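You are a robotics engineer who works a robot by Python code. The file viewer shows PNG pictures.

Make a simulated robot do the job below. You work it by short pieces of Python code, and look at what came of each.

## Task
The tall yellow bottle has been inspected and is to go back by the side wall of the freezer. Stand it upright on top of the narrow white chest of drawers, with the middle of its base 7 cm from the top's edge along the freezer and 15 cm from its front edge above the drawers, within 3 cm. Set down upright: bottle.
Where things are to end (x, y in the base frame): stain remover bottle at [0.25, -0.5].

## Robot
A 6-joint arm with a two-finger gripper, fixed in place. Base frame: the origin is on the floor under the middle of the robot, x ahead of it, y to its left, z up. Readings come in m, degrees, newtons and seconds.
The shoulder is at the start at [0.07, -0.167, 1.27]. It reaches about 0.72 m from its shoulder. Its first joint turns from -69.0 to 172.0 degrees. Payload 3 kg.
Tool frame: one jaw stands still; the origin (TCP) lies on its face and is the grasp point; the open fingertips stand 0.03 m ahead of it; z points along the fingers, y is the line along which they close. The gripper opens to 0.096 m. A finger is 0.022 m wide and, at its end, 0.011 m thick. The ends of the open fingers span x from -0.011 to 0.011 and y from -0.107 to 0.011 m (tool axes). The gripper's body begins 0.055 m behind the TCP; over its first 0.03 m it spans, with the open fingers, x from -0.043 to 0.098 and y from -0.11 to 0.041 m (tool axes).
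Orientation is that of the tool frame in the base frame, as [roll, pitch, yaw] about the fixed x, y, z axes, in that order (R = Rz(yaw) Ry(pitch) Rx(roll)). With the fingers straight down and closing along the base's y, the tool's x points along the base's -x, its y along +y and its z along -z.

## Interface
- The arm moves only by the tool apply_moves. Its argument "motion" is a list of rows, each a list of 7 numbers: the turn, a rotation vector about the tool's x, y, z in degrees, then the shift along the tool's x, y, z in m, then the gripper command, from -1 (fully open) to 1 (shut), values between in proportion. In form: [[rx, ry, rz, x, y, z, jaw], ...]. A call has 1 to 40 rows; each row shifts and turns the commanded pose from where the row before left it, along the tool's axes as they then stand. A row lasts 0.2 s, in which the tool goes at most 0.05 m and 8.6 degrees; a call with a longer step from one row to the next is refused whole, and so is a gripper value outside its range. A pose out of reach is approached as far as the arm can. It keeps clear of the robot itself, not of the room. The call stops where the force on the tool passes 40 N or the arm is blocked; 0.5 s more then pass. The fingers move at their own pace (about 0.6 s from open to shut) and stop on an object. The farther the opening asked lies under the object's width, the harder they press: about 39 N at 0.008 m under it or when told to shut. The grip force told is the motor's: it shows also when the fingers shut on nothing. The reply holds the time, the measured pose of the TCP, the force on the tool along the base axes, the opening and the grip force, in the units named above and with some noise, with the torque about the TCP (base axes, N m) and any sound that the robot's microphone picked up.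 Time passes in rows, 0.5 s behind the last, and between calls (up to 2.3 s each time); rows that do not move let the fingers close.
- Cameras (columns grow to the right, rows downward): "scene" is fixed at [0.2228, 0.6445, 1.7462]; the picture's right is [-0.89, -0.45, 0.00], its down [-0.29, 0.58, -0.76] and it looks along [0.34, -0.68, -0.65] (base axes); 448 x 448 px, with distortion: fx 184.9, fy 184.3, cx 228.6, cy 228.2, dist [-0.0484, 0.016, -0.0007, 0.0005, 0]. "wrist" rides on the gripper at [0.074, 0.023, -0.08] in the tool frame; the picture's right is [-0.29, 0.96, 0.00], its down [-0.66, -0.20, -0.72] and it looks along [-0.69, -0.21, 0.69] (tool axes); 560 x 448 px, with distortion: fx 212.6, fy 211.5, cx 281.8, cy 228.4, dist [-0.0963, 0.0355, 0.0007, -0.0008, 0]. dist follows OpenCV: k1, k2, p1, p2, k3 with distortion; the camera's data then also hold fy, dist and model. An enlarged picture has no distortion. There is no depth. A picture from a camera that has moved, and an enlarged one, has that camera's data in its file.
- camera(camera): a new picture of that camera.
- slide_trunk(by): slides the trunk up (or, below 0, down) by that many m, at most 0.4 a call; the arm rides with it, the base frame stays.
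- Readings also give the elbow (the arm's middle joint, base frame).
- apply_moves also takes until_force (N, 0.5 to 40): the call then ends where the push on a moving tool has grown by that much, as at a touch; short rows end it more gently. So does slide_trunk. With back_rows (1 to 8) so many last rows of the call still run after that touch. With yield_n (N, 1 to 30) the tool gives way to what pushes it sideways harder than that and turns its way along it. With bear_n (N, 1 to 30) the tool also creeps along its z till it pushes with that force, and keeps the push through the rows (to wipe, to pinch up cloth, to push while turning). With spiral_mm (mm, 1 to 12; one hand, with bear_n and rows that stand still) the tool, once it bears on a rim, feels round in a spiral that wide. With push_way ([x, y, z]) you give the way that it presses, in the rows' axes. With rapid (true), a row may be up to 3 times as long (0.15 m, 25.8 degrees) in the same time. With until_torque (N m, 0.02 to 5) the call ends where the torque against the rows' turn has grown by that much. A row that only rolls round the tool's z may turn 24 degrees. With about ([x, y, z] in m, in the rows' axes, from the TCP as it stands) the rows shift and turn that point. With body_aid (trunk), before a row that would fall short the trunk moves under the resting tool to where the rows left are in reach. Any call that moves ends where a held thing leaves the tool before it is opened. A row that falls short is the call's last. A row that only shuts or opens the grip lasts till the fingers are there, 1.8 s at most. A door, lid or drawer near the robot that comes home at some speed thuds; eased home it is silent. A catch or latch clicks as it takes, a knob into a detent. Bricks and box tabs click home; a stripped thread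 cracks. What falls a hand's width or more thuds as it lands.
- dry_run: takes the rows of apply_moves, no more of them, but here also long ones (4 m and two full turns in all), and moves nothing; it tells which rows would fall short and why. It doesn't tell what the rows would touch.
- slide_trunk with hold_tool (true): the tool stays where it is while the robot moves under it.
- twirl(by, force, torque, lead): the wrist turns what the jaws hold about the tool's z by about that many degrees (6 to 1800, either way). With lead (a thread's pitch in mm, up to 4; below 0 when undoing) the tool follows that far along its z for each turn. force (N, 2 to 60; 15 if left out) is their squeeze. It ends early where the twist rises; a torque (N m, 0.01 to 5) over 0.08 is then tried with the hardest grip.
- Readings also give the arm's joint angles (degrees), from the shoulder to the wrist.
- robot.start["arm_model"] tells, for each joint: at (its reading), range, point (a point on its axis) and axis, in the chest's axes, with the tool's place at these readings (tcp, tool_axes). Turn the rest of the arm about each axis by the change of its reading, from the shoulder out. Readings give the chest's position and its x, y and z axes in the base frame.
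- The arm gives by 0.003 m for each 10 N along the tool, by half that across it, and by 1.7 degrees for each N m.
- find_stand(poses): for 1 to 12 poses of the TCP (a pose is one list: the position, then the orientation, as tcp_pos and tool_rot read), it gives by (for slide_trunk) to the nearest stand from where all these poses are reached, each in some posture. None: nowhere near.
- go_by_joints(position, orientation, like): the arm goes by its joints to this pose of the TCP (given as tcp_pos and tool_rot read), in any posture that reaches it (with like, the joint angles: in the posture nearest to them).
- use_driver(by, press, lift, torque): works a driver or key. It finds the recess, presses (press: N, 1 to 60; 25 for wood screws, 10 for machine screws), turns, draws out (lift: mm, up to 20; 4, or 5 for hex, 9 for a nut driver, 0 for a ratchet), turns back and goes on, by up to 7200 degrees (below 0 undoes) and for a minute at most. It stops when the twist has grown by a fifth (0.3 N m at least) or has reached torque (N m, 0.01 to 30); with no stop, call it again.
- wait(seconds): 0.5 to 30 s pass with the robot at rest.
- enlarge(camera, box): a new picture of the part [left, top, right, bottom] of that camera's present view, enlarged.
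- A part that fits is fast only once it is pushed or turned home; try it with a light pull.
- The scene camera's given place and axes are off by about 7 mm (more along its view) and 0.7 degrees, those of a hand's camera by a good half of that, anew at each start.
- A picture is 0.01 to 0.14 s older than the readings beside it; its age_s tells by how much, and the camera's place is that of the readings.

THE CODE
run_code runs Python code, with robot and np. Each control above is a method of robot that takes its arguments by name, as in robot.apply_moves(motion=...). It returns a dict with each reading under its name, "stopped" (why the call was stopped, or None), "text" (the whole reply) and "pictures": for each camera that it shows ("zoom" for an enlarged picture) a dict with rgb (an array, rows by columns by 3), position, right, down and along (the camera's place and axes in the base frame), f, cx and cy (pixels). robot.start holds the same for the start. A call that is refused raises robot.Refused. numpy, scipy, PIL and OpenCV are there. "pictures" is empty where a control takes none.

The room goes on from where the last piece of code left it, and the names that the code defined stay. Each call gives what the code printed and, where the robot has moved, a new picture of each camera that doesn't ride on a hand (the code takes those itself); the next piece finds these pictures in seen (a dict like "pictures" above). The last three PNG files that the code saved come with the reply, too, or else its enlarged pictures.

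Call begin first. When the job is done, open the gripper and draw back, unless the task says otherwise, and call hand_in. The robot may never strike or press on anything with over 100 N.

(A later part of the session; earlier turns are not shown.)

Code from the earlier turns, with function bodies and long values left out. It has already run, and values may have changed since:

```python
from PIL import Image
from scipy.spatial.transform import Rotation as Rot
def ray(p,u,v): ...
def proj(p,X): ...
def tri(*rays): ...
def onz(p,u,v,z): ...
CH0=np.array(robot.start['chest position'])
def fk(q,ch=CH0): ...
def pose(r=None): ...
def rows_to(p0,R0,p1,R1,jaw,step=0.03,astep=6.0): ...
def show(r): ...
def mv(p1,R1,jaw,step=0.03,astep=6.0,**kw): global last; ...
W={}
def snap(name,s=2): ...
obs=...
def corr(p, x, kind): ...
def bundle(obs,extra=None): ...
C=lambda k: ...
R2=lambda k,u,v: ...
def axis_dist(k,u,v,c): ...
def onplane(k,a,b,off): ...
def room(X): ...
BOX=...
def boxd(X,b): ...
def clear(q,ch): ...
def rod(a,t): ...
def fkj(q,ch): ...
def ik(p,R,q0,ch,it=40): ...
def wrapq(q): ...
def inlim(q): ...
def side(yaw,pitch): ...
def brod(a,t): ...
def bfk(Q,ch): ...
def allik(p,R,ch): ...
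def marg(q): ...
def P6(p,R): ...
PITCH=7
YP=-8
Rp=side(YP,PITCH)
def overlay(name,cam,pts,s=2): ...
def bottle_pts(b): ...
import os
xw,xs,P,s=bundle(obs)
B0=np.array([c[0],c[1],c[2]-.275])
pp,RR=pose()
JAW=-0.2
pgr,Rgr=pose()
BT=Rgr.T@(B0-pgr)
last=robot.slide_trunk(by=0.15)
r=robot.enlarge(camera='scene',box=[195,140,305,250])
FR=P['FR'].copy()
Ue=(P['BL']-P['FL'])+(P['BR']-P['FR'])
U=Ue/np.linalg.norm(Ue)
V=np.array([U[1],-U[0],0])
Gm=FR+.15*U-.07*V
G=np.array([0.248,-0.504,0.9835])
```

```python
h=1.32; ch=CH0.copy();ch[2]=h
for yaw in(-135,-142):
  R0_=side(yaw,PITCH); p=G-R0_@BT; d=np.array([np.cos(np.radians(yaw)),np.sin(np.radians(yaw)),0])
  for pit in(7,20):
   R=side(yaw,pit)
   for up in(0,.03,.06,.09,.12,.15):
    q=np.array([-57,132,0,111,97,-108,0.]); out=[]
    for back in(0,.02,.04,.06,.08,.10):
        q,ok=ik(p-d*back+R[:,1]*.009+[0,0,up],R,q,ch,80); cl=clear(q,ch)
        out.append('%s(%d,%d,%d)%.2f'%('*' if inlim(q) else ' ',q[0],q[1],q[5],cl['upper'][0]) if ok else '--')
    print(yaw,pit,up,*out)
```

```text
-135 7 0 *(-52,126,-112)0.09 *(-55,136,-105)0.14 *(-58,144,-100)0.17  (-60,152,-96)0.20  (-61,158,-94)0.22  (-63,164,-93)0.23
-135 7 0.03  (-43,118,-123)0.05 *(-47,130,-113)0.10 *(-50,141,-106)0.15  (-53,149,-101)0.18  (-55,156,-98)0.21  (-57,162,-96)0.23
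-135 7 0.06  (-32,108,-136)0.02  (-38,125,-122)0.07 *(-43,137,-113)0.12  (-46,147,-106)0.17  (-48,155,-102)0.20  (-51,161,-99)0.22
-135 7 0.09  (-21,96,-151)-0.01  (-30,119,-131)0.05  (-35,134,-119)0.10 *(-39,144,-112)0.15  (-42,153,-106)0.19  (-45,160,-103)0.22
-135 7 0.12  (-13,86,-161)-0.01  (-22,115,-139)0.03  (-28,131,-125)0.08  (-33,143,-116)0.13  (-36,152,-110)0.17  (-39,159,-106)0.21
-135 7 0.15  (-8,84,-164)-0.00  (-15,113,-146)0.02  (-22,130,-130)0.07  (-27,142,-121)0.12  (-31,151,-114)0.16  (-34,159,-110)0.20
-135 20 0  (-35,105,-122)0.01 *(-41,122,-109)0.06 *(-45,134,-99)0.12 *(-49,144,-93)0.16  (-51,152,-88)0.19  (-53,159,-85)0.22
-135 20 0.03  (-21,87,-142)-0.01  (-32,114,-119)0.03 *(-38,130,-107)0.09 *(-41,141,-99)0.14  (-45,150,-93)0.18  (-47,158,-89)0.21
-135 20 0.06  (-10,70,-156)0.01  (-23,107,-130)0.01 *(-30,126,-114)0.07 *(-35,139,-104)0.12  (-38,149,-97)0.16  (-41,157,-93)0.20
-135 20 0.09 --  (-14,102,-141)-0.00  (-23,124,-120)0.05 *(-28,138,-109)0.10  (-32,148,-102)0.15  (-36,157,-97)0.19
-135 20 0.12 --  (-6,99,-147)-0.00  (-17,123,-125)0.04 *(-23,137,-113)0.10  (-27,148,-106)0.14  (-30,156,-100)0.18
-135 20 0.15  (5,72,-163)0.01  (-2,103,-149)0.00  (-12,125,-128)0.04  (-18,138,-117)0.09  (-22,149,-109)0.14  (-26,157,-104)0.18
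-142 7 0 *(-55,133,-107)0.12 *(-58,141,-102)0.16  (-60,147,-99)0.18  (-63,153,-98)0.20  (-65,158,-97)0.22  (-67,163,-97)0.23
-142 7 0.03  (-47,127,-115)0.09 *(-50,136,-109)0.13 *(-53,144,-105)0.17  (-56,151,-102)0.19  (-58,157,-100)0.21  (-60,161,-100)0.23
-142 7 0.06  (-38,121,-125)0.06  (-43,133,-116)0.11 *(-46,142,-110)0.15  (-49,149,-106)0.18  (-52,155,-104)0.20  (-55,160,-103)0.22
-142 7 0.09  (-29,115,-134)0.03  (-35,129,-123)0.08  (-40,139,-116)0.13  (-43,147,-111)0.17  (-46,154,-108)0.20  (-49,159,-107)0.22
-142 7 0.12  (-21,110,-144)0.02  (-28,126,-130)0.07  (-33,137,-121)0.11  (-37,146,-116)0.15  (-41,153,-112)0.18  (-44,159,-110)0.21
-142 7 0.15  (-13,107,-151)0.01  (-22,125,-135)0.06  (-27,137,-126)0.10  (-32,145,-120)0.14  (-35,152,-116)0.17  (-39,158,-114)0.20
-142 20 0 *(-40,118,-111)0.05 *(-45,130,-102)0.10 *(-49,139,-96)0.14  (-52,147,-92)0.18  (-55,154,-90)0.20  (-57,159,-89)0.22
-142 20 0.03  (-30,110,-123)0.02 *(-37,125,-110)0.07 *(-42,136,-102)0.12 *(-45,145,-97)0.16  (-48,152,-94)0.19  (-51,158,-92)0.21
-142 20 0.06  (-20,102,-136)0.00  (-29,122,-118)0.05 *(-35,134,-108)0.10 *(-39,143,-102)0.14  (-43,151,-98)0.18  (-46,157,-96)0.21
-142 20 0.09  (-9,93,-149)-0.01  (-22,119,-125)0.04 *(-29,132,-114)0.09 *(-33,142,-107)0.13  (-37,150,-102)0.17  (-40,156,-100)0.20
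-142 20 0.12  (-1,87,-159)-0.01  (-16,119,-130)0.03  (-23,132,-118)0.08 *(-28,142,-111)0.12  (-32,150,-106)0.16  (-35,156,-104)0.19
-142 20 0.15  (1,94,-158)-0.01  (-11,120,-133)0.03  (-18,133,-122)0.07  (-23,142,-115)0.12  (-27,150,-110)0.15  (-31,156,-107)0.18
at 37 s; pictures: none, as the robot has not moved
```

```python
YG=-138; HPL=1.322; HC=1.358
RG_=side(YG,PITCH); pplace=G-RG_@BT
ch=CH0.copy();ch[2]=HC
pend=pplace+[0,0,HC-HPL]
qend,ok=ik(pend,RG_,[-57,132,0,111,97,-108,0.],ch,80); print(pend,qend,ok)
pst=np.array([0.672,-0.344,1.2438+HC-1.2905])
q0,ok=ik(pst,Rp,last['joint angles'],ch,80); print(q0)
def bclear(p,R):
    b=p+R@BT; pts=room(bottle_pts(b)); return min((round(float(boxd(pts,bx).min()),3),k) for k,bx in BOX.items())
# upright path: hold the wrist centre on a chosen curve
def path(t):
    yaw=YP+(YG-YP)*t; R=side(yaw,PITCH)
    w0_=pst-Rp[:,2]*.19; w1_=pend-RG_[:,2]*.19
    w=w0_+(w1_-w0_)*t
    return w,R
q=q0.copy(); WP=[]
for t in np.linspace(0,1,14):
    w,R=path(t)
    # pick the wrist's y so that joint 2 runs from its start value to its end value
    tgt=np.interp(t,[0,.15,.85,1],[q0[1],140,136,qend[1]])
    def solve(dy): return ik(w+[0,dy,0]+R[:,2]*.19,R,q,ch,80)
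    dy=0 if not WP else WP[-1][3]
    for _ in range(6):
        a,ok=solve(dy); b,_=solve(dy+.002); dy+=np.clip((tgt-a[1])/((b[1]-a[1])/.002),-.01,.01)
    q,ok=solve(dy); p=w+[0,dy,0]+R[:,2]*.19
    J=fkj(q,ch)[2]*np.array([1,1,1,.25,.25,.25])[:,None]
    WP.append((p,R,q.copy(),dy))
    print(round(t,2),ok,p,np.round(q).astype(int),round(marg(q)),round(np.linalg.svd(J)[1][-1],3),[v[0] for v in clear(q,ch).values()],bclear(p,R))
```

```text
[ 0.2247 -0.4745  1.1672] [ -55.4677  130.6616    0.      113.5592   94.2079 -108.4454    1.2777] True
[-50.6766 146.1643   0.      71.6488 -34.4502 -27.9133   7.4813]
0.0 True [ 0.672  -0.344   1.3113] [-51 146   0  72 -34 -28   7] 1 0.044 [0.169, 0.175, 0.239, 0.186] (0.19, 'panel')
0.08 True [ 0.6553 -0.3774  1.3002] [-50 143   0  79 -15 -35 -12] 4 0.065 [0.156, 0.161, 0.234, 0.172] (0.169, 'panel')
0.15 True [ 0.6332 -0.4153  1.2891] [-50 140   0  84  -2 -43 -23] 7 0.085 [0.144, 0.149, 0.228, 0.159] (0.149, 'panel')
0.23 True [ 0.6061 -0.433   1.278 ] [-50 140   0  91   9 -54 -30] 7 0.102 [0.141, 0.146, 0.237, 0.166] (0.144, 'panel')
0.31 True [ 0.5744 -0.4499  1.267 ] [-50 139   0  96  18 -64 -32] 8 0.096 [0.139, 0.144, 0.244, 0.172] (0.14, 'chest')
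0.38 True [ 0.5389 -0.4646  1.2559] [-50 139   0 100  26 -74 -32] 8 0.089 [0.138, 0.143, 0.233, 0.169] (0.129, 'chest')
0.46 True [ 0.5003 -0.4761  1.2448] [-50 138   0 104  34 -83 -31] 9 0.082 [0.136, 0.141, 0.222, 0.172] (0.118, 'chest')
0.54 True [ 0.4596 -0.4841  1.2337] [-51 138   0 108  42 -90 -27] 9 0.077 [0.135, 0.14, 0.211, 0.181] (0.107, 'chest')
0.62 True [ 0.4177 -0.4886  1.2226] [-51 137   0 111  50 -97 -23] 10 0.072 [0.134, 0.139, 0.2, 0.185] (0.096, 'chest')
0.69 True [ 0.3757 -0.4895  1.2115] [ -52  137    0  113   59 -102  -18] 10 0.069 [0.133, 0.138, 0.189, 0.153] (0.085, 'chest')
0.77 True [ 0.3344 -0.4869  1.2004] [ -53  136    0  115   69 -105  -12] 10 0.067 [0.132, 0.137, 0.177, 0.124] (0.074, 'chest')
0.85 True [ 0.2948 -0.4807  1.1894] [ -53  136    0  116   79 -107   -6] 8 0.066 [0.131, 0.136, 0.166, 0.1] (0.063, 'chest')
0.92 True [ 0.258  -0.4788  1.1783] [ -54  133    0  115   87 -108   -2] 7 0.064 [0.121, 0.126, 0.147, 0.076] (0.052, 'chest')
1.0 True [ 0.2247 -0.4745  1.1672] [ -55  131    0  114   94 -108    1] 7 0.061 [0.111, 0.116, 0.127, 0.051] (0.04, 'chest')
at 37 s; pictures: none, as the robot has not moved
```

```python
last=robot.slide_trunk(by=round(HC-last['chest position'][2],4)); show(last)
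def follow(wps,jaw,step=0.015,astep=4.0,go=True,**kw):
    global last
    p0,R0=pose(); rows=[]
    for p1,R1 in wps:
        rows+=rows_to(p0,R0,p1,R1,jaw,step,astep); p0,R0=p1,R1
    t=robot.dry_run(motion=rows)['text']; print(len(rows),t)
    if go and t.startswith('every row is in reach'):
        last=robot.apply_moves(motion=rows,**kw); show(last)
        print(clear(np.array(last['joint angles']),np.array(last['chest position'])))
follow([(w[0],w[1]) for w in WP[1:11]],JAW)
snap('w10')
r=robot.enlarge(camera='scene',box=[225,130,365,270]); Image.fromarray(r['pictures']['zoom']['rgb']).resize((896,896),Image.LANCZOS).save('z.png')
```

```text
{'stopped': None, 'tcp_pos': [0.6717, -0.3441, 1.3119], 'tool_rot': [178.9, -83.2, -6.9], 'contact_force': [-0.7, 0.2, -5.8], 'ft_torque': [-0.22, 0.05, 0.01], 'finger_gap': 0.074, 'gripper_force': 37.9, 'joint angles': [-50.5, 146.0, 0.0, 73.1, -33.3, -29.3, 5.7], 'elbow': [0.2573, -0.3133, 1.4717], 'chest position': [0.0027, -0.004, 1.3575]}
31 every row is in reach
{'stopped': None, 'tcp_pos': [0.3339, -0.487, 1.2005], 'tool_rot': [177.4, -82.6, -105.4], 'contact_force': [0.5, 0.2, -6.2], 'ft_torque': [0.08, 0.23, 0.0], 'finger_gap': 0.074, 'gripper_force': 38.6, 'joint angles': [-52.8, 137.0, 0.0, 115.6, 70.0, -104.7, -11.4], 'elbow': [0.2392, -0.3447, 1.4466], 'chest position': [0.0011, -0.0046, 1.3589]}
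{'upper': (0.133, 'freezer'), 'fore': (0.138, 'freezer'), 'wrist': (0.176, 'chest'), 'hand': (0.124, 'freezer')}
at 45 s; pictures: scene, w10.png, z.png
```

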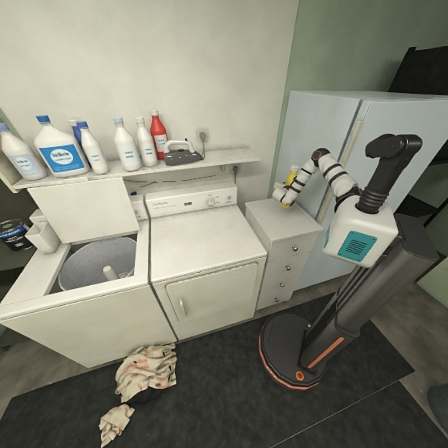

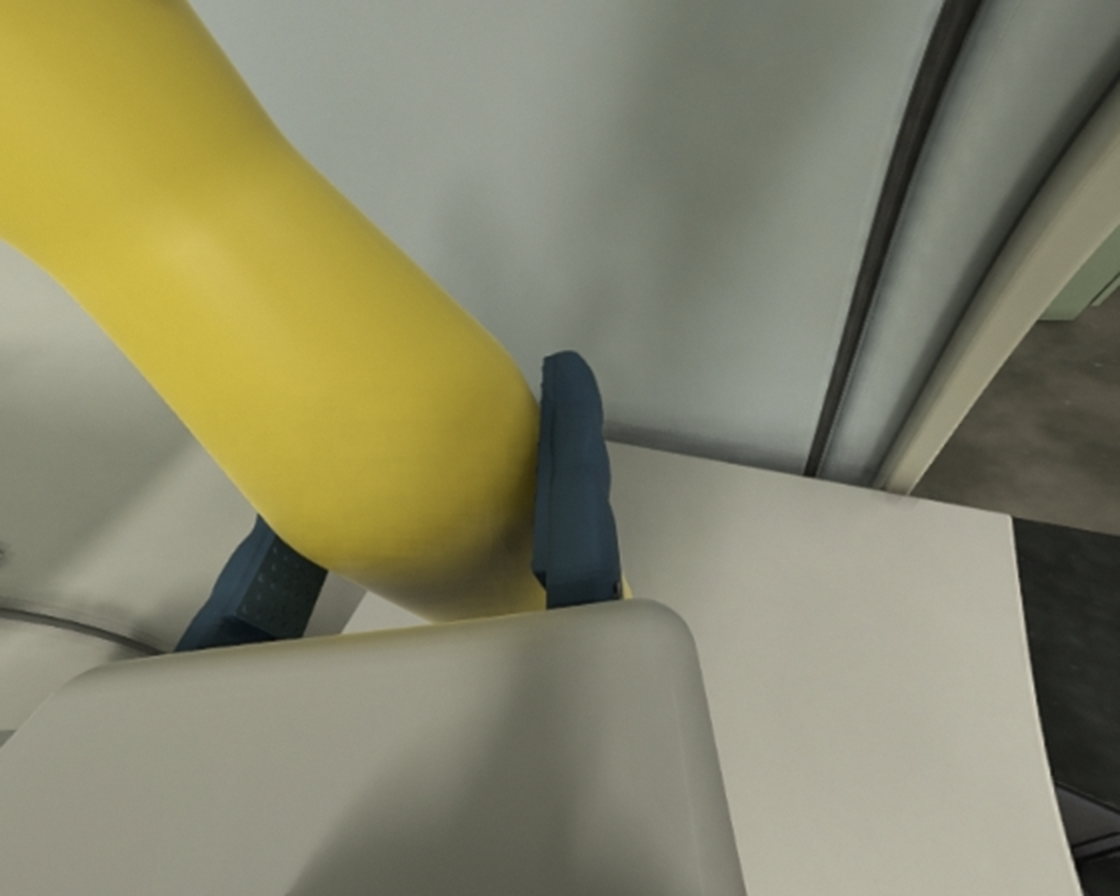

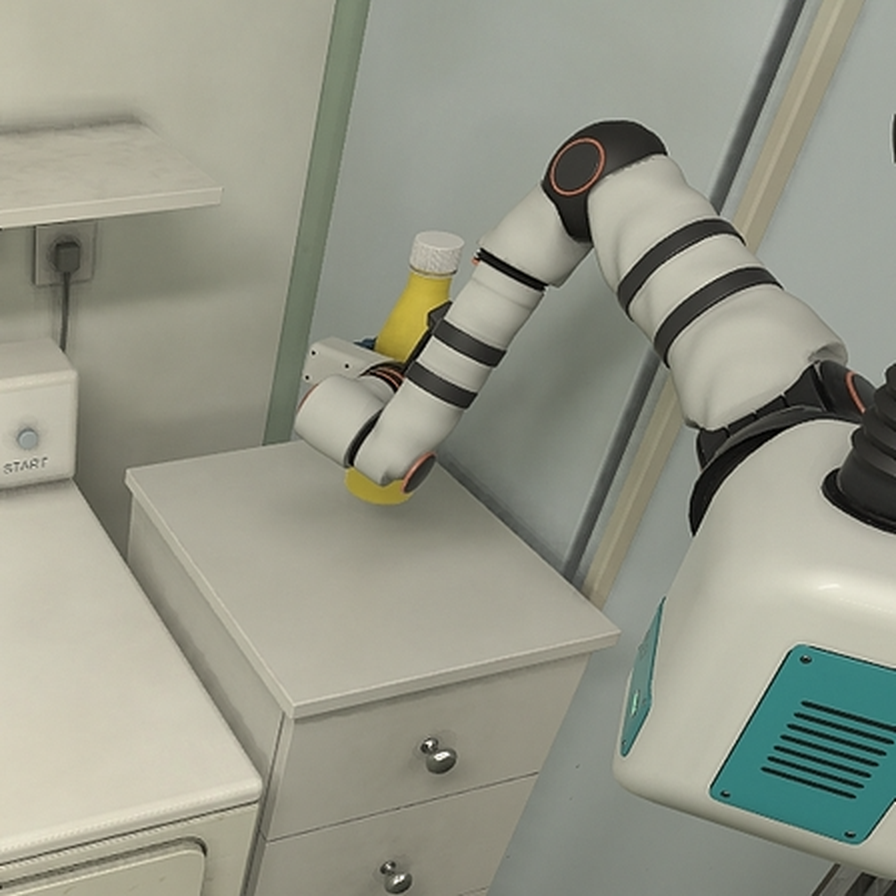

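```python
print('FR seen',onz(C('w10'),1011/2-.25,515/2-.25,0.9835),'fit',FR)
print('edge pts',room(np.array([onz(C('w10'),a/2-.25,b/2-.25,0.9835) for a,b in((612,441),(810,477),(1030,680),(1082,890))])))
follow([(w[0],w[1]) for w in WP[11:]],JAW,step=0.01,astep=3,until_force=8)
pp,RR=pose(); b=pp+RR@BT; print('base',b,room(b),'up',RR@Rgr.T@[0,0,1])
snap('w11')
r=robot.enlarge(camera='scene',box=[245,150,345,250]); Image.fromarray(r['pictures']['zoom']['rgb']).resize((896,896),Image.LANCZOS).save('z.png')
```

```text
FR seen [ 0.0837 -0.4501  0.9835] fit [ 0.0904 -0.4502  0.9836]
edge pts [[ 0.2816  0.0051  0.9835]
 [ 0.1162  0.0053  0.9835]
 [-0.0039 -0.0986  0.9835]
 [-0.0053 -0.1786  0.9835]]
13 every row is in reach
{'stopped': None, 'tcp_pos': [0.2249, -0.4736, 1.167], 'tool_rot': [-175.1, -82.9, -143.0], 'contact_force': [0.2, -0.5, -6.7], 'ft_torque': [0.19, 0.14, -0.01], 'finger_gap': 0.074, 'gripper_force': 37.8, 'joint angles': [-56.4, 132.5, 0.0, 113.9, 95.9, -107.0, 3.0], 'elbow': [0.2317, -0.3567, 1.4297], 'chest position': [0.0011, -0.0043, 1.3575]}
{'upper': (0.119, 'freezer'), 'fore': (0.124, 'freezer'), 'wrist': (0.13, 'freezer'), 'hand': (0.054, 'freezer')}
base [ 0.2493 -0.5042  1.0197] [[ 0.1504 -0.0744  1.0197]] up [-0.0103  0.0069  0.9999]
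at 50 s; pictures: scene, w11.png, z.png
```

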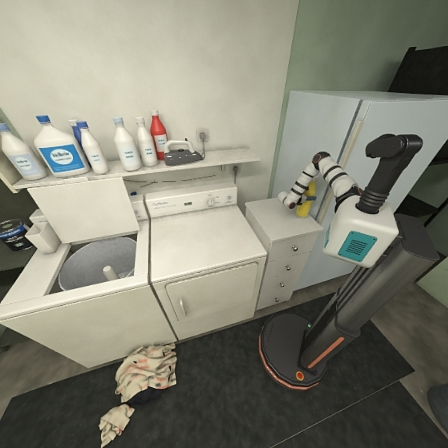

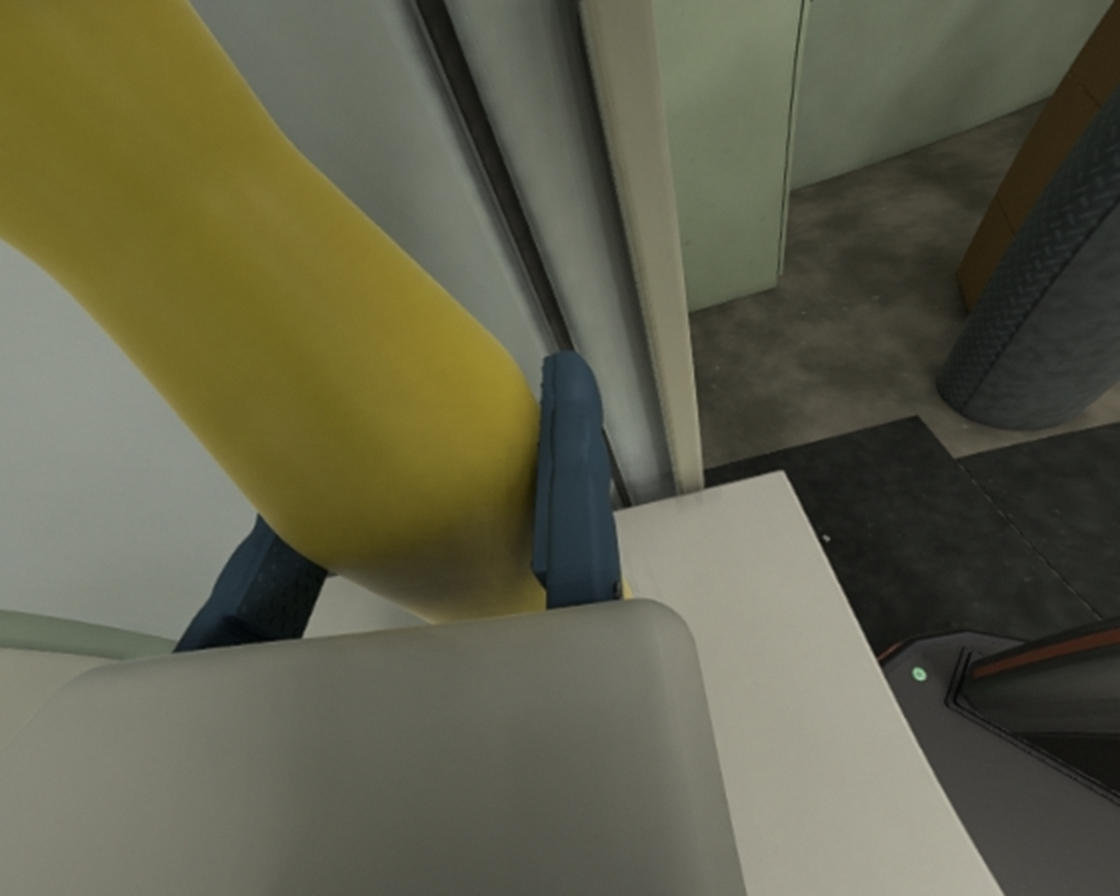

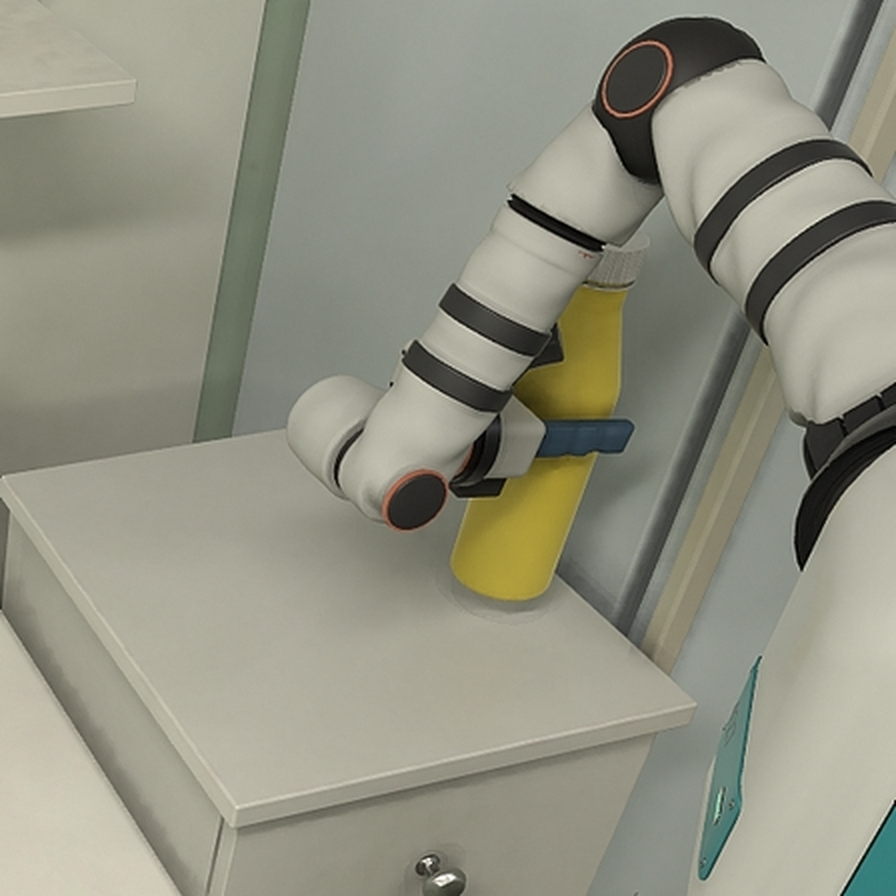

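```python
obs['FR'].update({'w10':(1011,515),'w11':(783,471)})
obs['led'].update({'w11':(919,674)})
obs['start'].update({'w6':(731,220),'w7':(768,279),'w9':(765,451)})
obs['BL'].update({'w6':(855,336),'w9':(853,599)})
xw,xs,P,s=bundle(obs)
FR=P['FR'].copy()
Ue=(P['BL']-P['FL'])+(P['BR']-P['FR']);Ue[2]=0;U=Ue/np.linalg.norm(Ue);V=np.array([U[1],-U[0],0])
Gm=FR+.15*U-.07*V; print('measured goal',Gm,U)
print('FR seen',onz(C('w11'),783/2-.25,471/2-.25,FR[2]),onz(C('w10'),1011/2-.25,515/2-.25,FR[2]))
G=np.array([Gm[0]*.6+.25*.4,Gm[1]*.6-.5*.4,FR[2]]); print('aim',G)
Rt=Rot.from_euler('z',YG-YP,degrees=True).as_matrix()@Rgr
pt=G-Rt@BT; pt[2]=1.162
mv(pt,Rt,JAW,step=0.003,until_force=5)
pp,RR=pose(); b=pp+RR@BT; print('base',b,room(b),'up',RR@Rgr.T@[0,0,1])
```

```text
cost 30.841792724283728 wrist [ 0.0038 -0.0007 -0.0074] [0.3345 0.2689 0.0694] scene [0.0012 0.0013 0.0054] [-0.7028  0.222   0.7255]
FL [ 0.357  -0.1814  0.9854] [0.0006 0.0006 0.0015]
FR [ 0.0891 -0.4486  0.9861] [0.0013 0.0008 0.0016]
BL [ 0.6674 -0.4932  0.9855] [0.0011 0.0011 0.0015]
BR [ 0.4007 -0.7625  0.9853] [0.0012 0.0033 0.0018]
cap [ 0.6774 -0.3062  1.1928] [0.0014 0.0007 0.001 ]
start [ 0.8081 -0.4915  0.9902] [0.0022 0.0013 0.0018]
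led [-0.075 -0.179  0.25 ] [0.0034 0.0016 0.0082]
estop [-0.0745  0.1794  0.2532] [0.0036 0.0033 0.0086]
measured goal [ 0.2445 -0.5056  0.9861] [ 0.705  -0.7092  0.    ]
FR seen [ 0.0895 -0.4489  0.9861] [ 0.0864 -0.449   0.9861]
aim [ 0.2467 -0.5034  0.9861]
{'stopped': None, 'tcp_pos': [0.2247, -0.474, 1.1625], 'tool_rot': [176.9, -82.9, -135.1], 'contact_force': [-0.2, 0.9, -6.0], 'ft_torque': [0.18, 0.1, 0.02], 'finger_gap': 0.074, 'gripper_force': 38.6, 'joint angles': [-57.7, 133.0, 0.0, 113.1, 96.1, -106.0, 2.0], 'elbow': [0.2342, -0.3609, 1.4235], 'chest position': [0.001, -0.0045, 1.3575]}
base [ 0.2474 -0.5027  1.0146] [[ 0.15   -0.0742  1.0146]] up [ 0.001  -0.0061  1.    ]
at 51 s; pictures: scene
```

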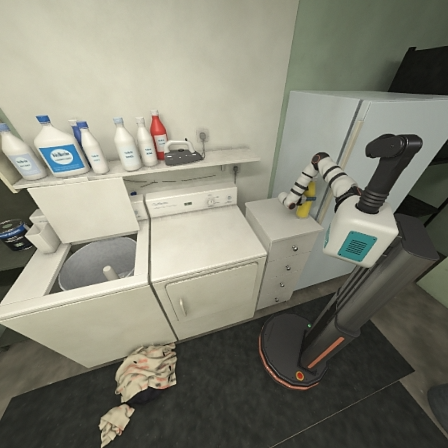

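```python
last=robot.slide_trunk(by=-0.018,until_force=4); show(last)
if last['stopped'] is None:
    last=robot.slide_trunk(by=-0.016,until_force=4); show(last)
last=robot.wait(seconds=0.8); show(last)
pp,RR=pose(); b=pp+RR@BT; print('base',b,room(b),'up',RR@Rgr.T@[0,0,1])
r=robot.enlarge(camera='scene',box=[275,170,335,230]); Image.fromarray(r['pictures']['zoom']['rgb']).resize((896,896),Image.LANCZOS).save('z.png')
```

```text
{'stopped': None, 'tcp_pos': [0.2241, -0.4759, 1.1449], 'tool_rot': [177.1, -82.8, -135.3], 'contact_force': [0.0, -0.8, -6.7], 'ft_torque': [0.16, 0.14, 0.02], 'finger_gap': 0.074, 'gripper_force': 37.8, 'joint angles': [-58.6, 133.5, 0.0, 112.6, 96.3, -105.1, 2.0], 'elbow': [0.2376, -0.3556, 1.4085], 'chest position': [0.001, -0.0034, 1.3431]}
{'stopped': 'the force on the tool changed by as much as was asked; the commanded pose is now the measured one', 'tcp_pos': [0.2245, -0.4753, 1.142], 'tool_rot': [178.6, -83.0, -136.7], 'contact_force': [-0.6, -0.2, -2.2], 'ft_torque': [0.05, 0.13, -0.02], 'finger_gap': 0.074, 'gripper_force': 38.0, 'joint angles': [-58.7, 133.4, 0.0, 112.6, 96.2, -105.2, 2.2], 'elbow': [0.2391, -0.3594, 1.4061], 'chest position': [0.0009, -0.005, 1.3399]}
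{'stopped': None, 'tcp_pos': [0.2245, -0.4751, 1.142], 'tool_rot': [178.4, -83.1, -136.6], 'contact_force': [-0.8, 0.0, -3.9], 'ft_torque': [0.09, 0.15, 0.01], 'finger_gap': 0.074, 'gripper_force': 38.4, 'joint angles': [-58.7, 133.4, 0.0, 112.6, 96.2, -105.2, 2.2], 'elbow': [0.2391, -0.3594, 1.4061], 'chest position': [0.0008, -0.005, 1.3398]}
base [ 0.2472 -0.5045  0.9942] [[ 0.1511 -0.0727  0.9942]] up [ 0.0013 -0.0014  1.    ]
at 55 s; pictures: scene, z.png
```

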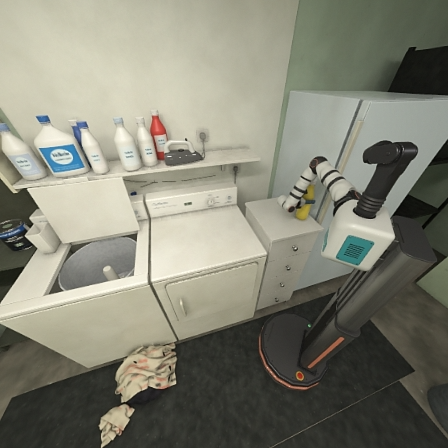

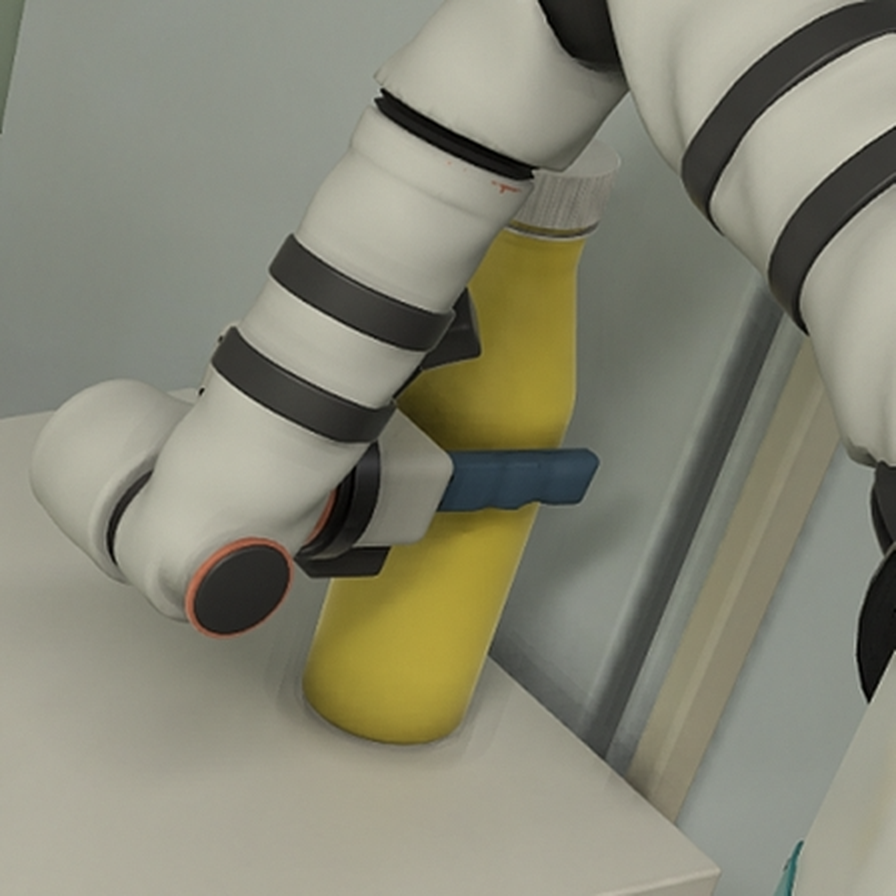

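```python
for i in range(3):
    pp,RR=pose(); d=RR.T@np.array([0,0,-0.0007])
    last=robot.apply_moves(motion=[[0,0,0,*map(float,d),JAW]]+[[0,0,0,0,0,0,JAW]]*4); show(last)
    if last['contact_force'][2]>-1.2: break
```

```text
{'stopped': None, 'tcp_pos': [0.2243, -0.4731, 1.1421], 'tool_rot': [178.4, -83.1, -136.6], 'contact_force': [-0.1, 0.6, 0.1], 'ft_torque': [0.11, 0.16, -0.04], 'finger_gap': 0.074, 'gripper_force': 38.9, 'joint angles': [-59.0, 133.8, 0.0, 112.2, 96.5, -104.8, 2.0], 'elbow': [0.24, -0.3569, 1.4027], 'chest position': [-0.001, -0.0028, 1.3393]}
at 56 s; pictures: scene
```

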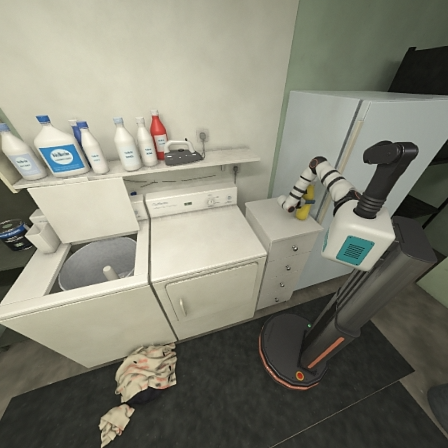

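```python
pp,RR=pose(); BF=pp+RR@BT; BF[2]=0.986; print(BF)
last=robot.apply_moves(motion=[[0,0,0,0,0,0,j] for j in(-0.4,-0.48,-0.56,-0.65,-0.8,-1,-1,-1)]); show(last)
last=robot.apply_moves(motion=[[0,0,0,0,0.003,0,-1]]*3+[[0,0,0,0,0,0,-1]]); show(last)
snap('w12')
r=robot.enlarge(camera='scene',box=[275,170,335,230]); Image.fromarray(r['pictures']['zoom']['rgb']).resize((896,896),Image.LANCZOS).save('z.png')
p1,R1=pose(); ch=np.array(last['chest position'])
dG=np.array([np.cos(np.radians(YG)),np.sin(np.radians(YG)),0]); rt=side(YG,0)[:,1]
FP=np.array([[x,y,z] for x in(-.011,.011) for y in(0,.011,-.096,-.107) for z in np.linspace(-.055,.03,10)]+[[x,y,-.055] for x in(-.043,0,.05,.098) for y in np.linspace(-.11,.041,12)])
def bgap(p,R):
    X=p+FP@R.T; z=X[:,2]-BF[2]; r=np.interp(z,[0,.18,.24,.245],[.038,.038,.021,.024])
    dr=np.linalg.norm(X[:,:2]-BF[:2],axis=1)-r; dz=np.maximum(z-.285,0)
    return float(np.min(np.where(dz>0,np.hypot(np.maximum(dr,0),dz),dr)))
RET=[];q=np.array(last['joint angles'])
for back,left,up,yaw,pit in((0.02,0,0.01,YG,8),(0.04,0,0.03,YG,12),(0.055,0,0.05,YG,17),(0.065,0.003,0.07,YG,22),(0.075,0.025,0.08,YG+5,25),(0.095,0.06,0.085,YG+13,27),(0.115,0.10,0.09,YG+22,28),(0.135,0.14,0.095,YG+30,28)):
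    p=p1-dG*back-rt*left+[0,0,up]; R=side(yaw,pit); q,ok=ik(p,R,q,ch,80); RET.append((p,R))
    print(p,ok,np.round(q).astype(int),round(marg(q),1),[v[0] for v in clear(q,ch).values()],round(bgap(p,R),4))
```

```text
[ 0.247  -0.5025  0.986 ]
{'stopped': None, 'tcp_pos': [0.2247, -0.4733, 1.1418], 'tool_rot': [176.5, -83.0, -134.7], 'contact_force': [-0.2, 0.7, 0.2], 'ft_torque': [0.0, 0.0, 0.03], 'finger_gap': 0.0962, 'gripper_force': 0.2, 'joint angles': [-59.2, 134.1, 0.0, 112.0, 96.7, -104.7, 1.7], 'elbow': [0.2412, -0.3562, 1.4037], 'chest position': [-0.0009, -0.003, 1.3393]}
{'stopped': None, 'tcp_pos': [0.2194, -0.4688, 1.1403], 'tool_rot': [176.7, -83.1, -134.8], 'contact_force': [-0.1, 0.6, -0.1], 'ft_torque': [-0.01, 0.0, -0.02], 'finger_gap': 0.0962, 'gripper_force': 0.2, 'joint angles': [-58.8, 133.8, 0.0, 114.2, 97.0, -104.8, 3.7], 'elbow': [0.238, -0.3568, 1.4042], 'chest position': [-0.0008, -0.0029, 1.3393]}
[ 0.2343 -0.4554  1.1503] True [ -56  138    0  114  101 -104    2] 8.5 [0.143, 0.143, 0.129, 0.072] 0.0055
[ 0.2491 -0.442   1.1703] True [ -50  142    0  116  105 -102   -1] 5.4 [0.149, 0.154, 0.155, 0.091] 0.008
[ 0.2603 -0.432   1.1903] True [ -44  143    0  117  108 -101   -3] 4.0 [0.145, 0.15, 0.179, 0.106] 0.0171
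[ 0.2697 -0.4275  1.2103] True [ -37  143    0  118  109 -101   -7] 4.0 [0.135, 0.14, 0.186, 0.116] 0.0278
[ 0.2919 -0.4372  1.2203] True [-35 143   0 116 106 -99 -12] 3.8 [0.132, 0.137, 0.193, 0.13] 0.0246
[ 0.3301 -0.4498  1.2253] True [-37 146   0 112 101 -94 -20] 0.8 [0.147, 0.152, 0.209, 0.147] 0.0427
[ 0.3718 -0.4662  1.2303] True [-39 148   0 106  95 -89 -28] -0.7 [0.157, 0.162, 0.223, 0.165] 0.0808
[ 0.4134 -0.4825  1.2353] True [-42 149   0  99  90 -83 -36] -2.1 [0.168, 0.173, 0.237, 0.183] 0.1224
at 61 s; pictures: scene, w12.png, z.png
```

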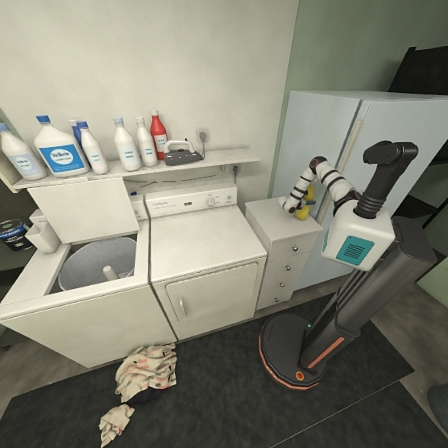

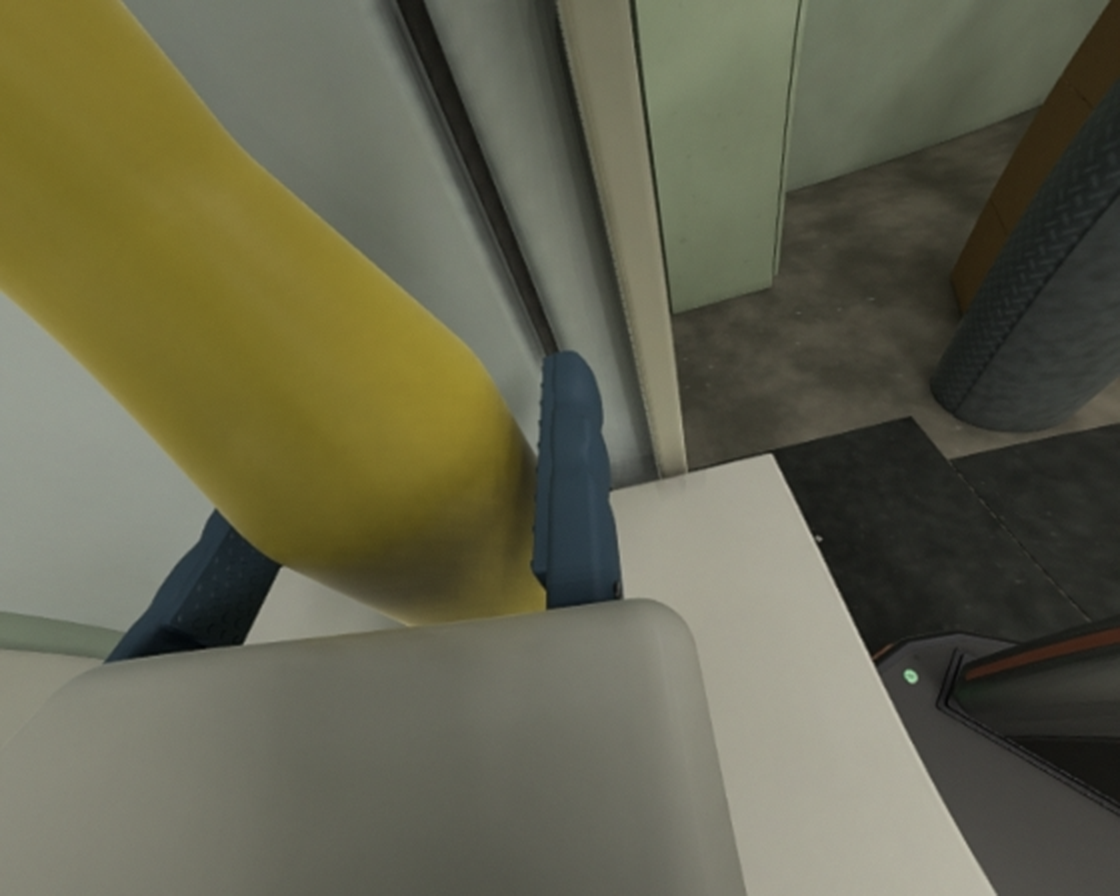

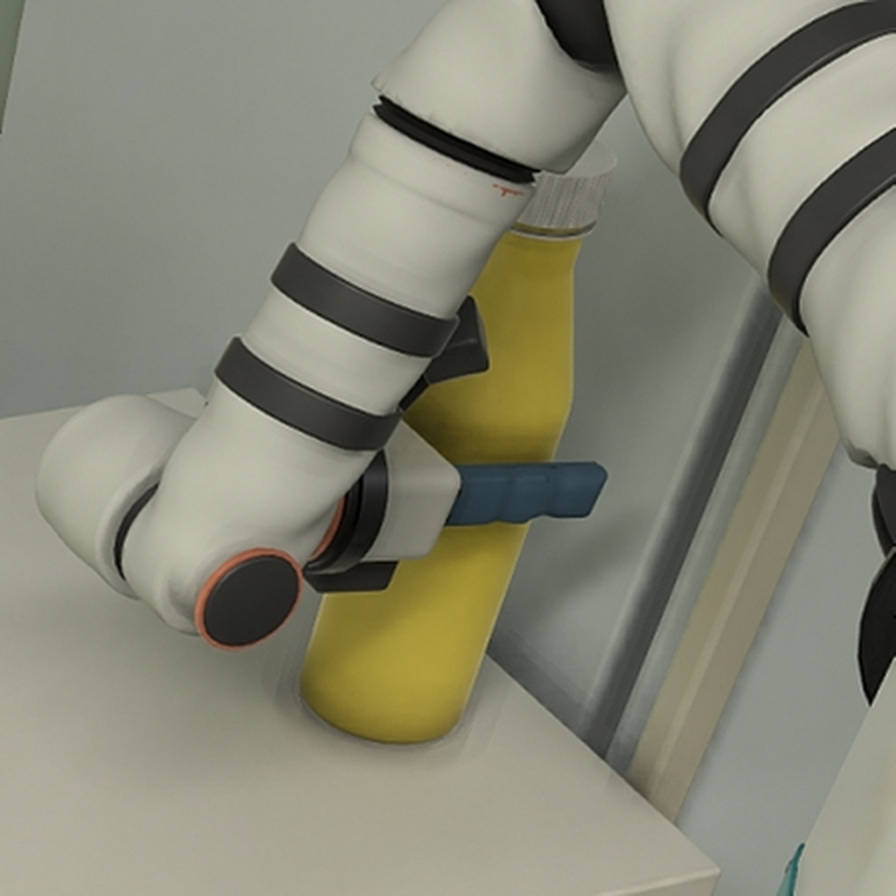

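```python
follow(RET[:4],-1,step=0.007,astep=2,until_force=3)
snap('w13')
r=robot.enlarge(camera='scene',box=[265,160,345,240]); Image.fromarray(r['pictures']['zoom']['rgb']).resize((896,896),Image.LANCZOS).save('z.png')
RET2=[];q=np.array(last['joint angles']); ch=np.array(last['chest position'])
for p,yaw,pit in(((0.292,-0.437,1.225),YG+5,26),((0.33,-0.452,1.235),YG+13,30),((0.372,-0.47,1.24),YG+22,32),((0.415,-0.488,1.24),YG+30,32),((0.45,-0.497,1.24),YG+38,32)):
    p=np.array(p); R=side(yaw,pit); q,ok=ik(p,R,q,ch,80); RET2.append((p,R))
    print(p,ok,np.round(q).astype(int),round(marg(q),1),[v[0] for v in clear(q,ch).values()],round(bgap(p,R),4))
```

```text
17 every row is in reach
{'stopped': None, 'tcp_pos': [0.2696, -0.4271, 1.213], 'tool_rot': [-179.0, -68.0, -138.9], 'contact_force': [-0.1, 0.2, 0.2], 'ft_torque': [-0.02, -0.03, -0.02], 'finger_gap': 0.0962, 'gripper_force': 0.0, 'joint angles': [-37.3, 143.3, 0.0, 118.8, 109.5, -100.6, -5.2], 'elbow': [0.22, -0.3249, 1.4874], 'chest position': [-0.0011, -0.0026, 1.3393]}
{'upper': (0.136, 'freezer'), 'fore': (0.141, 'freezer'), 'wrist': (0.187, 'freezer'), 'hand': (0.116, 'freezer')}
[ 0.292 -0.437  1.225] True [ -33  143    0  117  106 -100  -13] 4.4 [0.128, 0.133, 0.193, 0.13] 0.0261
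[ 0.33  -0.452  1.235] True [-33 144   0 112 101 -95 -22] 2.9 [0.133, 0.138, 0.205, 0.146] 0.0409
[ 0.372 -0.47   1.24 ] True [-35 146   0 106  96 -88 -31] 1.5 [0.142, 0.147, 0.218, 0.162] 0.0779
[ 0.415 -0.488  1.24 ] True [-40 148   0  98  92 -81 -39] -0.6 [0.158, 0.163, 0.231, 0.181] 0.1244
[ 0.45  -0.497  1.24 ] True [-43 149   0  93  88 -75 -45] -1.8 [0.168, 0.173, 0.244, 0.156] 0.1508
at 66 s; pictures: scene, w13.png, z.png
```

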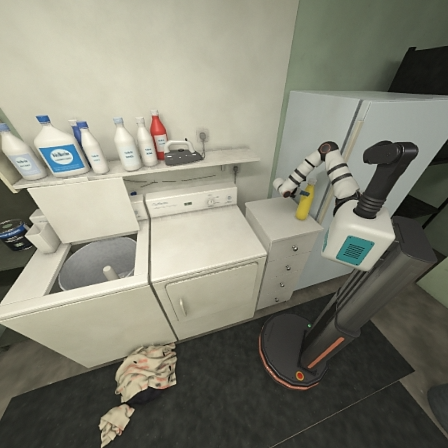

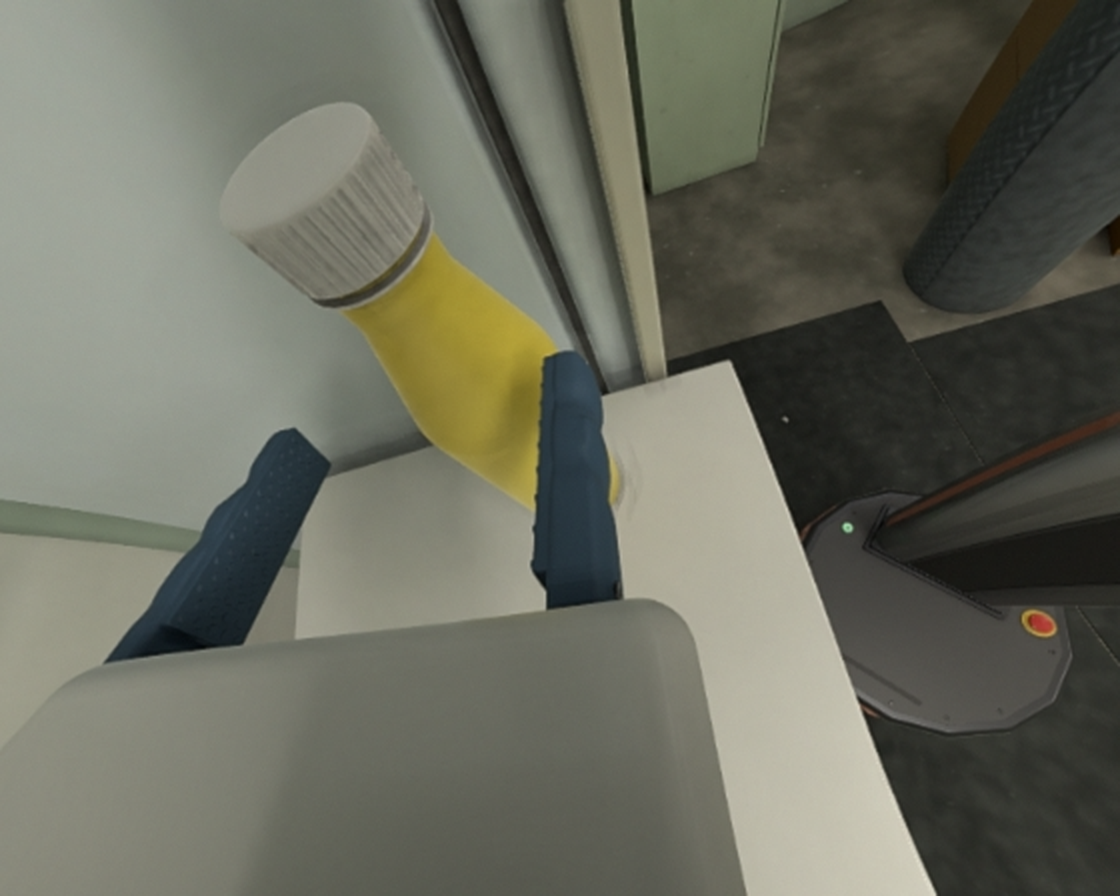

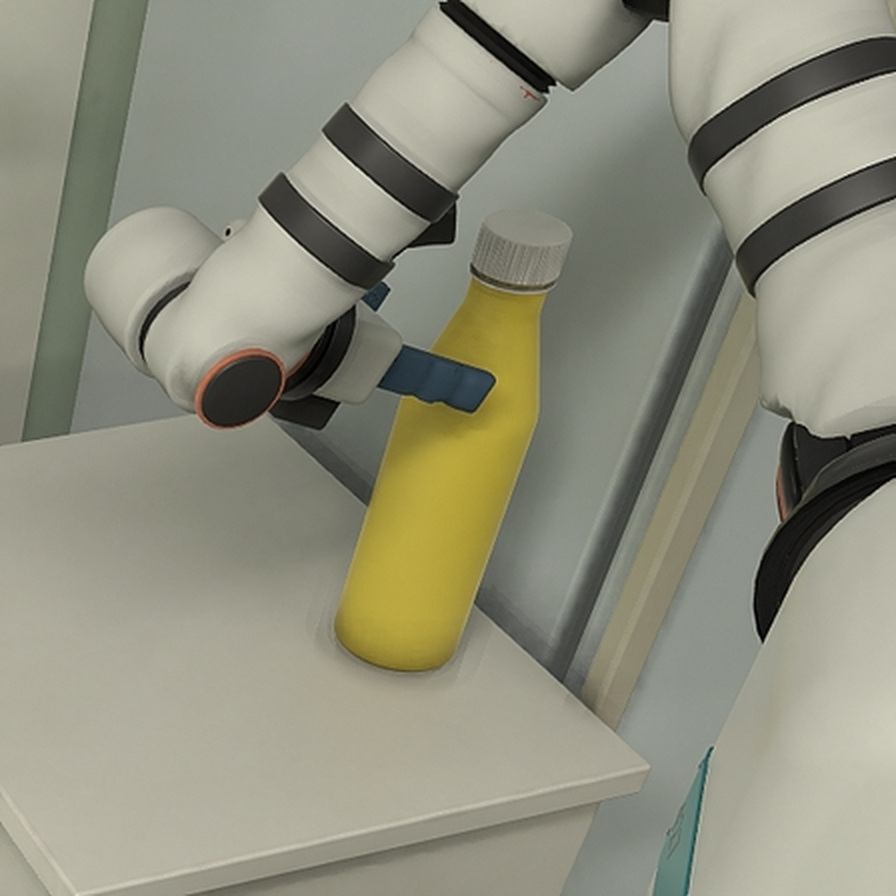

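```python
RET3=RET2[:2]+[(np.array([0.372,-0.474,1.24]),side(YG+22,32)),(np.array([0.415,-0.498,1.245]),side(YG+30,32)),(np.array([0.44,-0.508,1.25]),side(YG+35,32))]
q=np.array(last['joint angles'])
for p,R in RET3:
    q,ok=ik(p,R,q,ch,80); print(np.round(q).astype(int),round(marg(q),1),[v[0] for v in clear(q,ch).values()],round(bgap(p,R),3))
follow(RET3,-1,step=0.01,astep=3,until_force=4)
snap('w14')
r=robot.enlarge(camera='scene',box=[265,165,345,245]); W['z9']=r['pictures']['zoom']; Image.fromarray(W['z9']['rgb']).resize((896,896),Image.LANCZOS).save('z.png')
```

```text
[ -33  143    0  117  106 -100  -13] 4.4 [0.128, 0.133, 0.193, 0.13] 0.026
[-33 144   0 112 101 -95 -22] 2.9 [0.133, 0.138, 0.205, 0.146] 0.041
[-35 145   0 105  95 -89 -32] 2.3 [0.139, 0.144, 0.215, 0.16] 0.078
[-40 146   0  96  91 -82 -41] 1.0 [0.151, 0.156, 0.224, 0.173] 0.125
[-42 147   0  91  89 -78 -46] -0.0 [0.159, 0.164, 0.232, 0.153] 0.144
21 every row is in reach
{'stopped': None, 'tcp_pos': [0.4372, -0.5075, 1.2475], 'tool_rot': [179.8, -58.2, -103.1], 'contact_force': [-0.5, -1.6, -0.1], 'ft_torque': [-0.03, -0.03, -0.02], 'finger_gap': 0.0962, 'gripper_force': 0.1, 'joint angles': [-42.0, 146.5, 0.0, 93.6, 88.0, -78.1, -44.1], 'elbow': [0.236, -0.3109, 1.4802], 'chest position': [0.0003, -0.0033, 1.3396]}
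{'upper': (0.157, 'freezer'), 'fore': (0.162, 'freezer'), 'wrist': (0.231, 'freezer'), 'hand': (0.158, 'shelf')}
at 75 s; pictures: scene, w14.png, z.png
```

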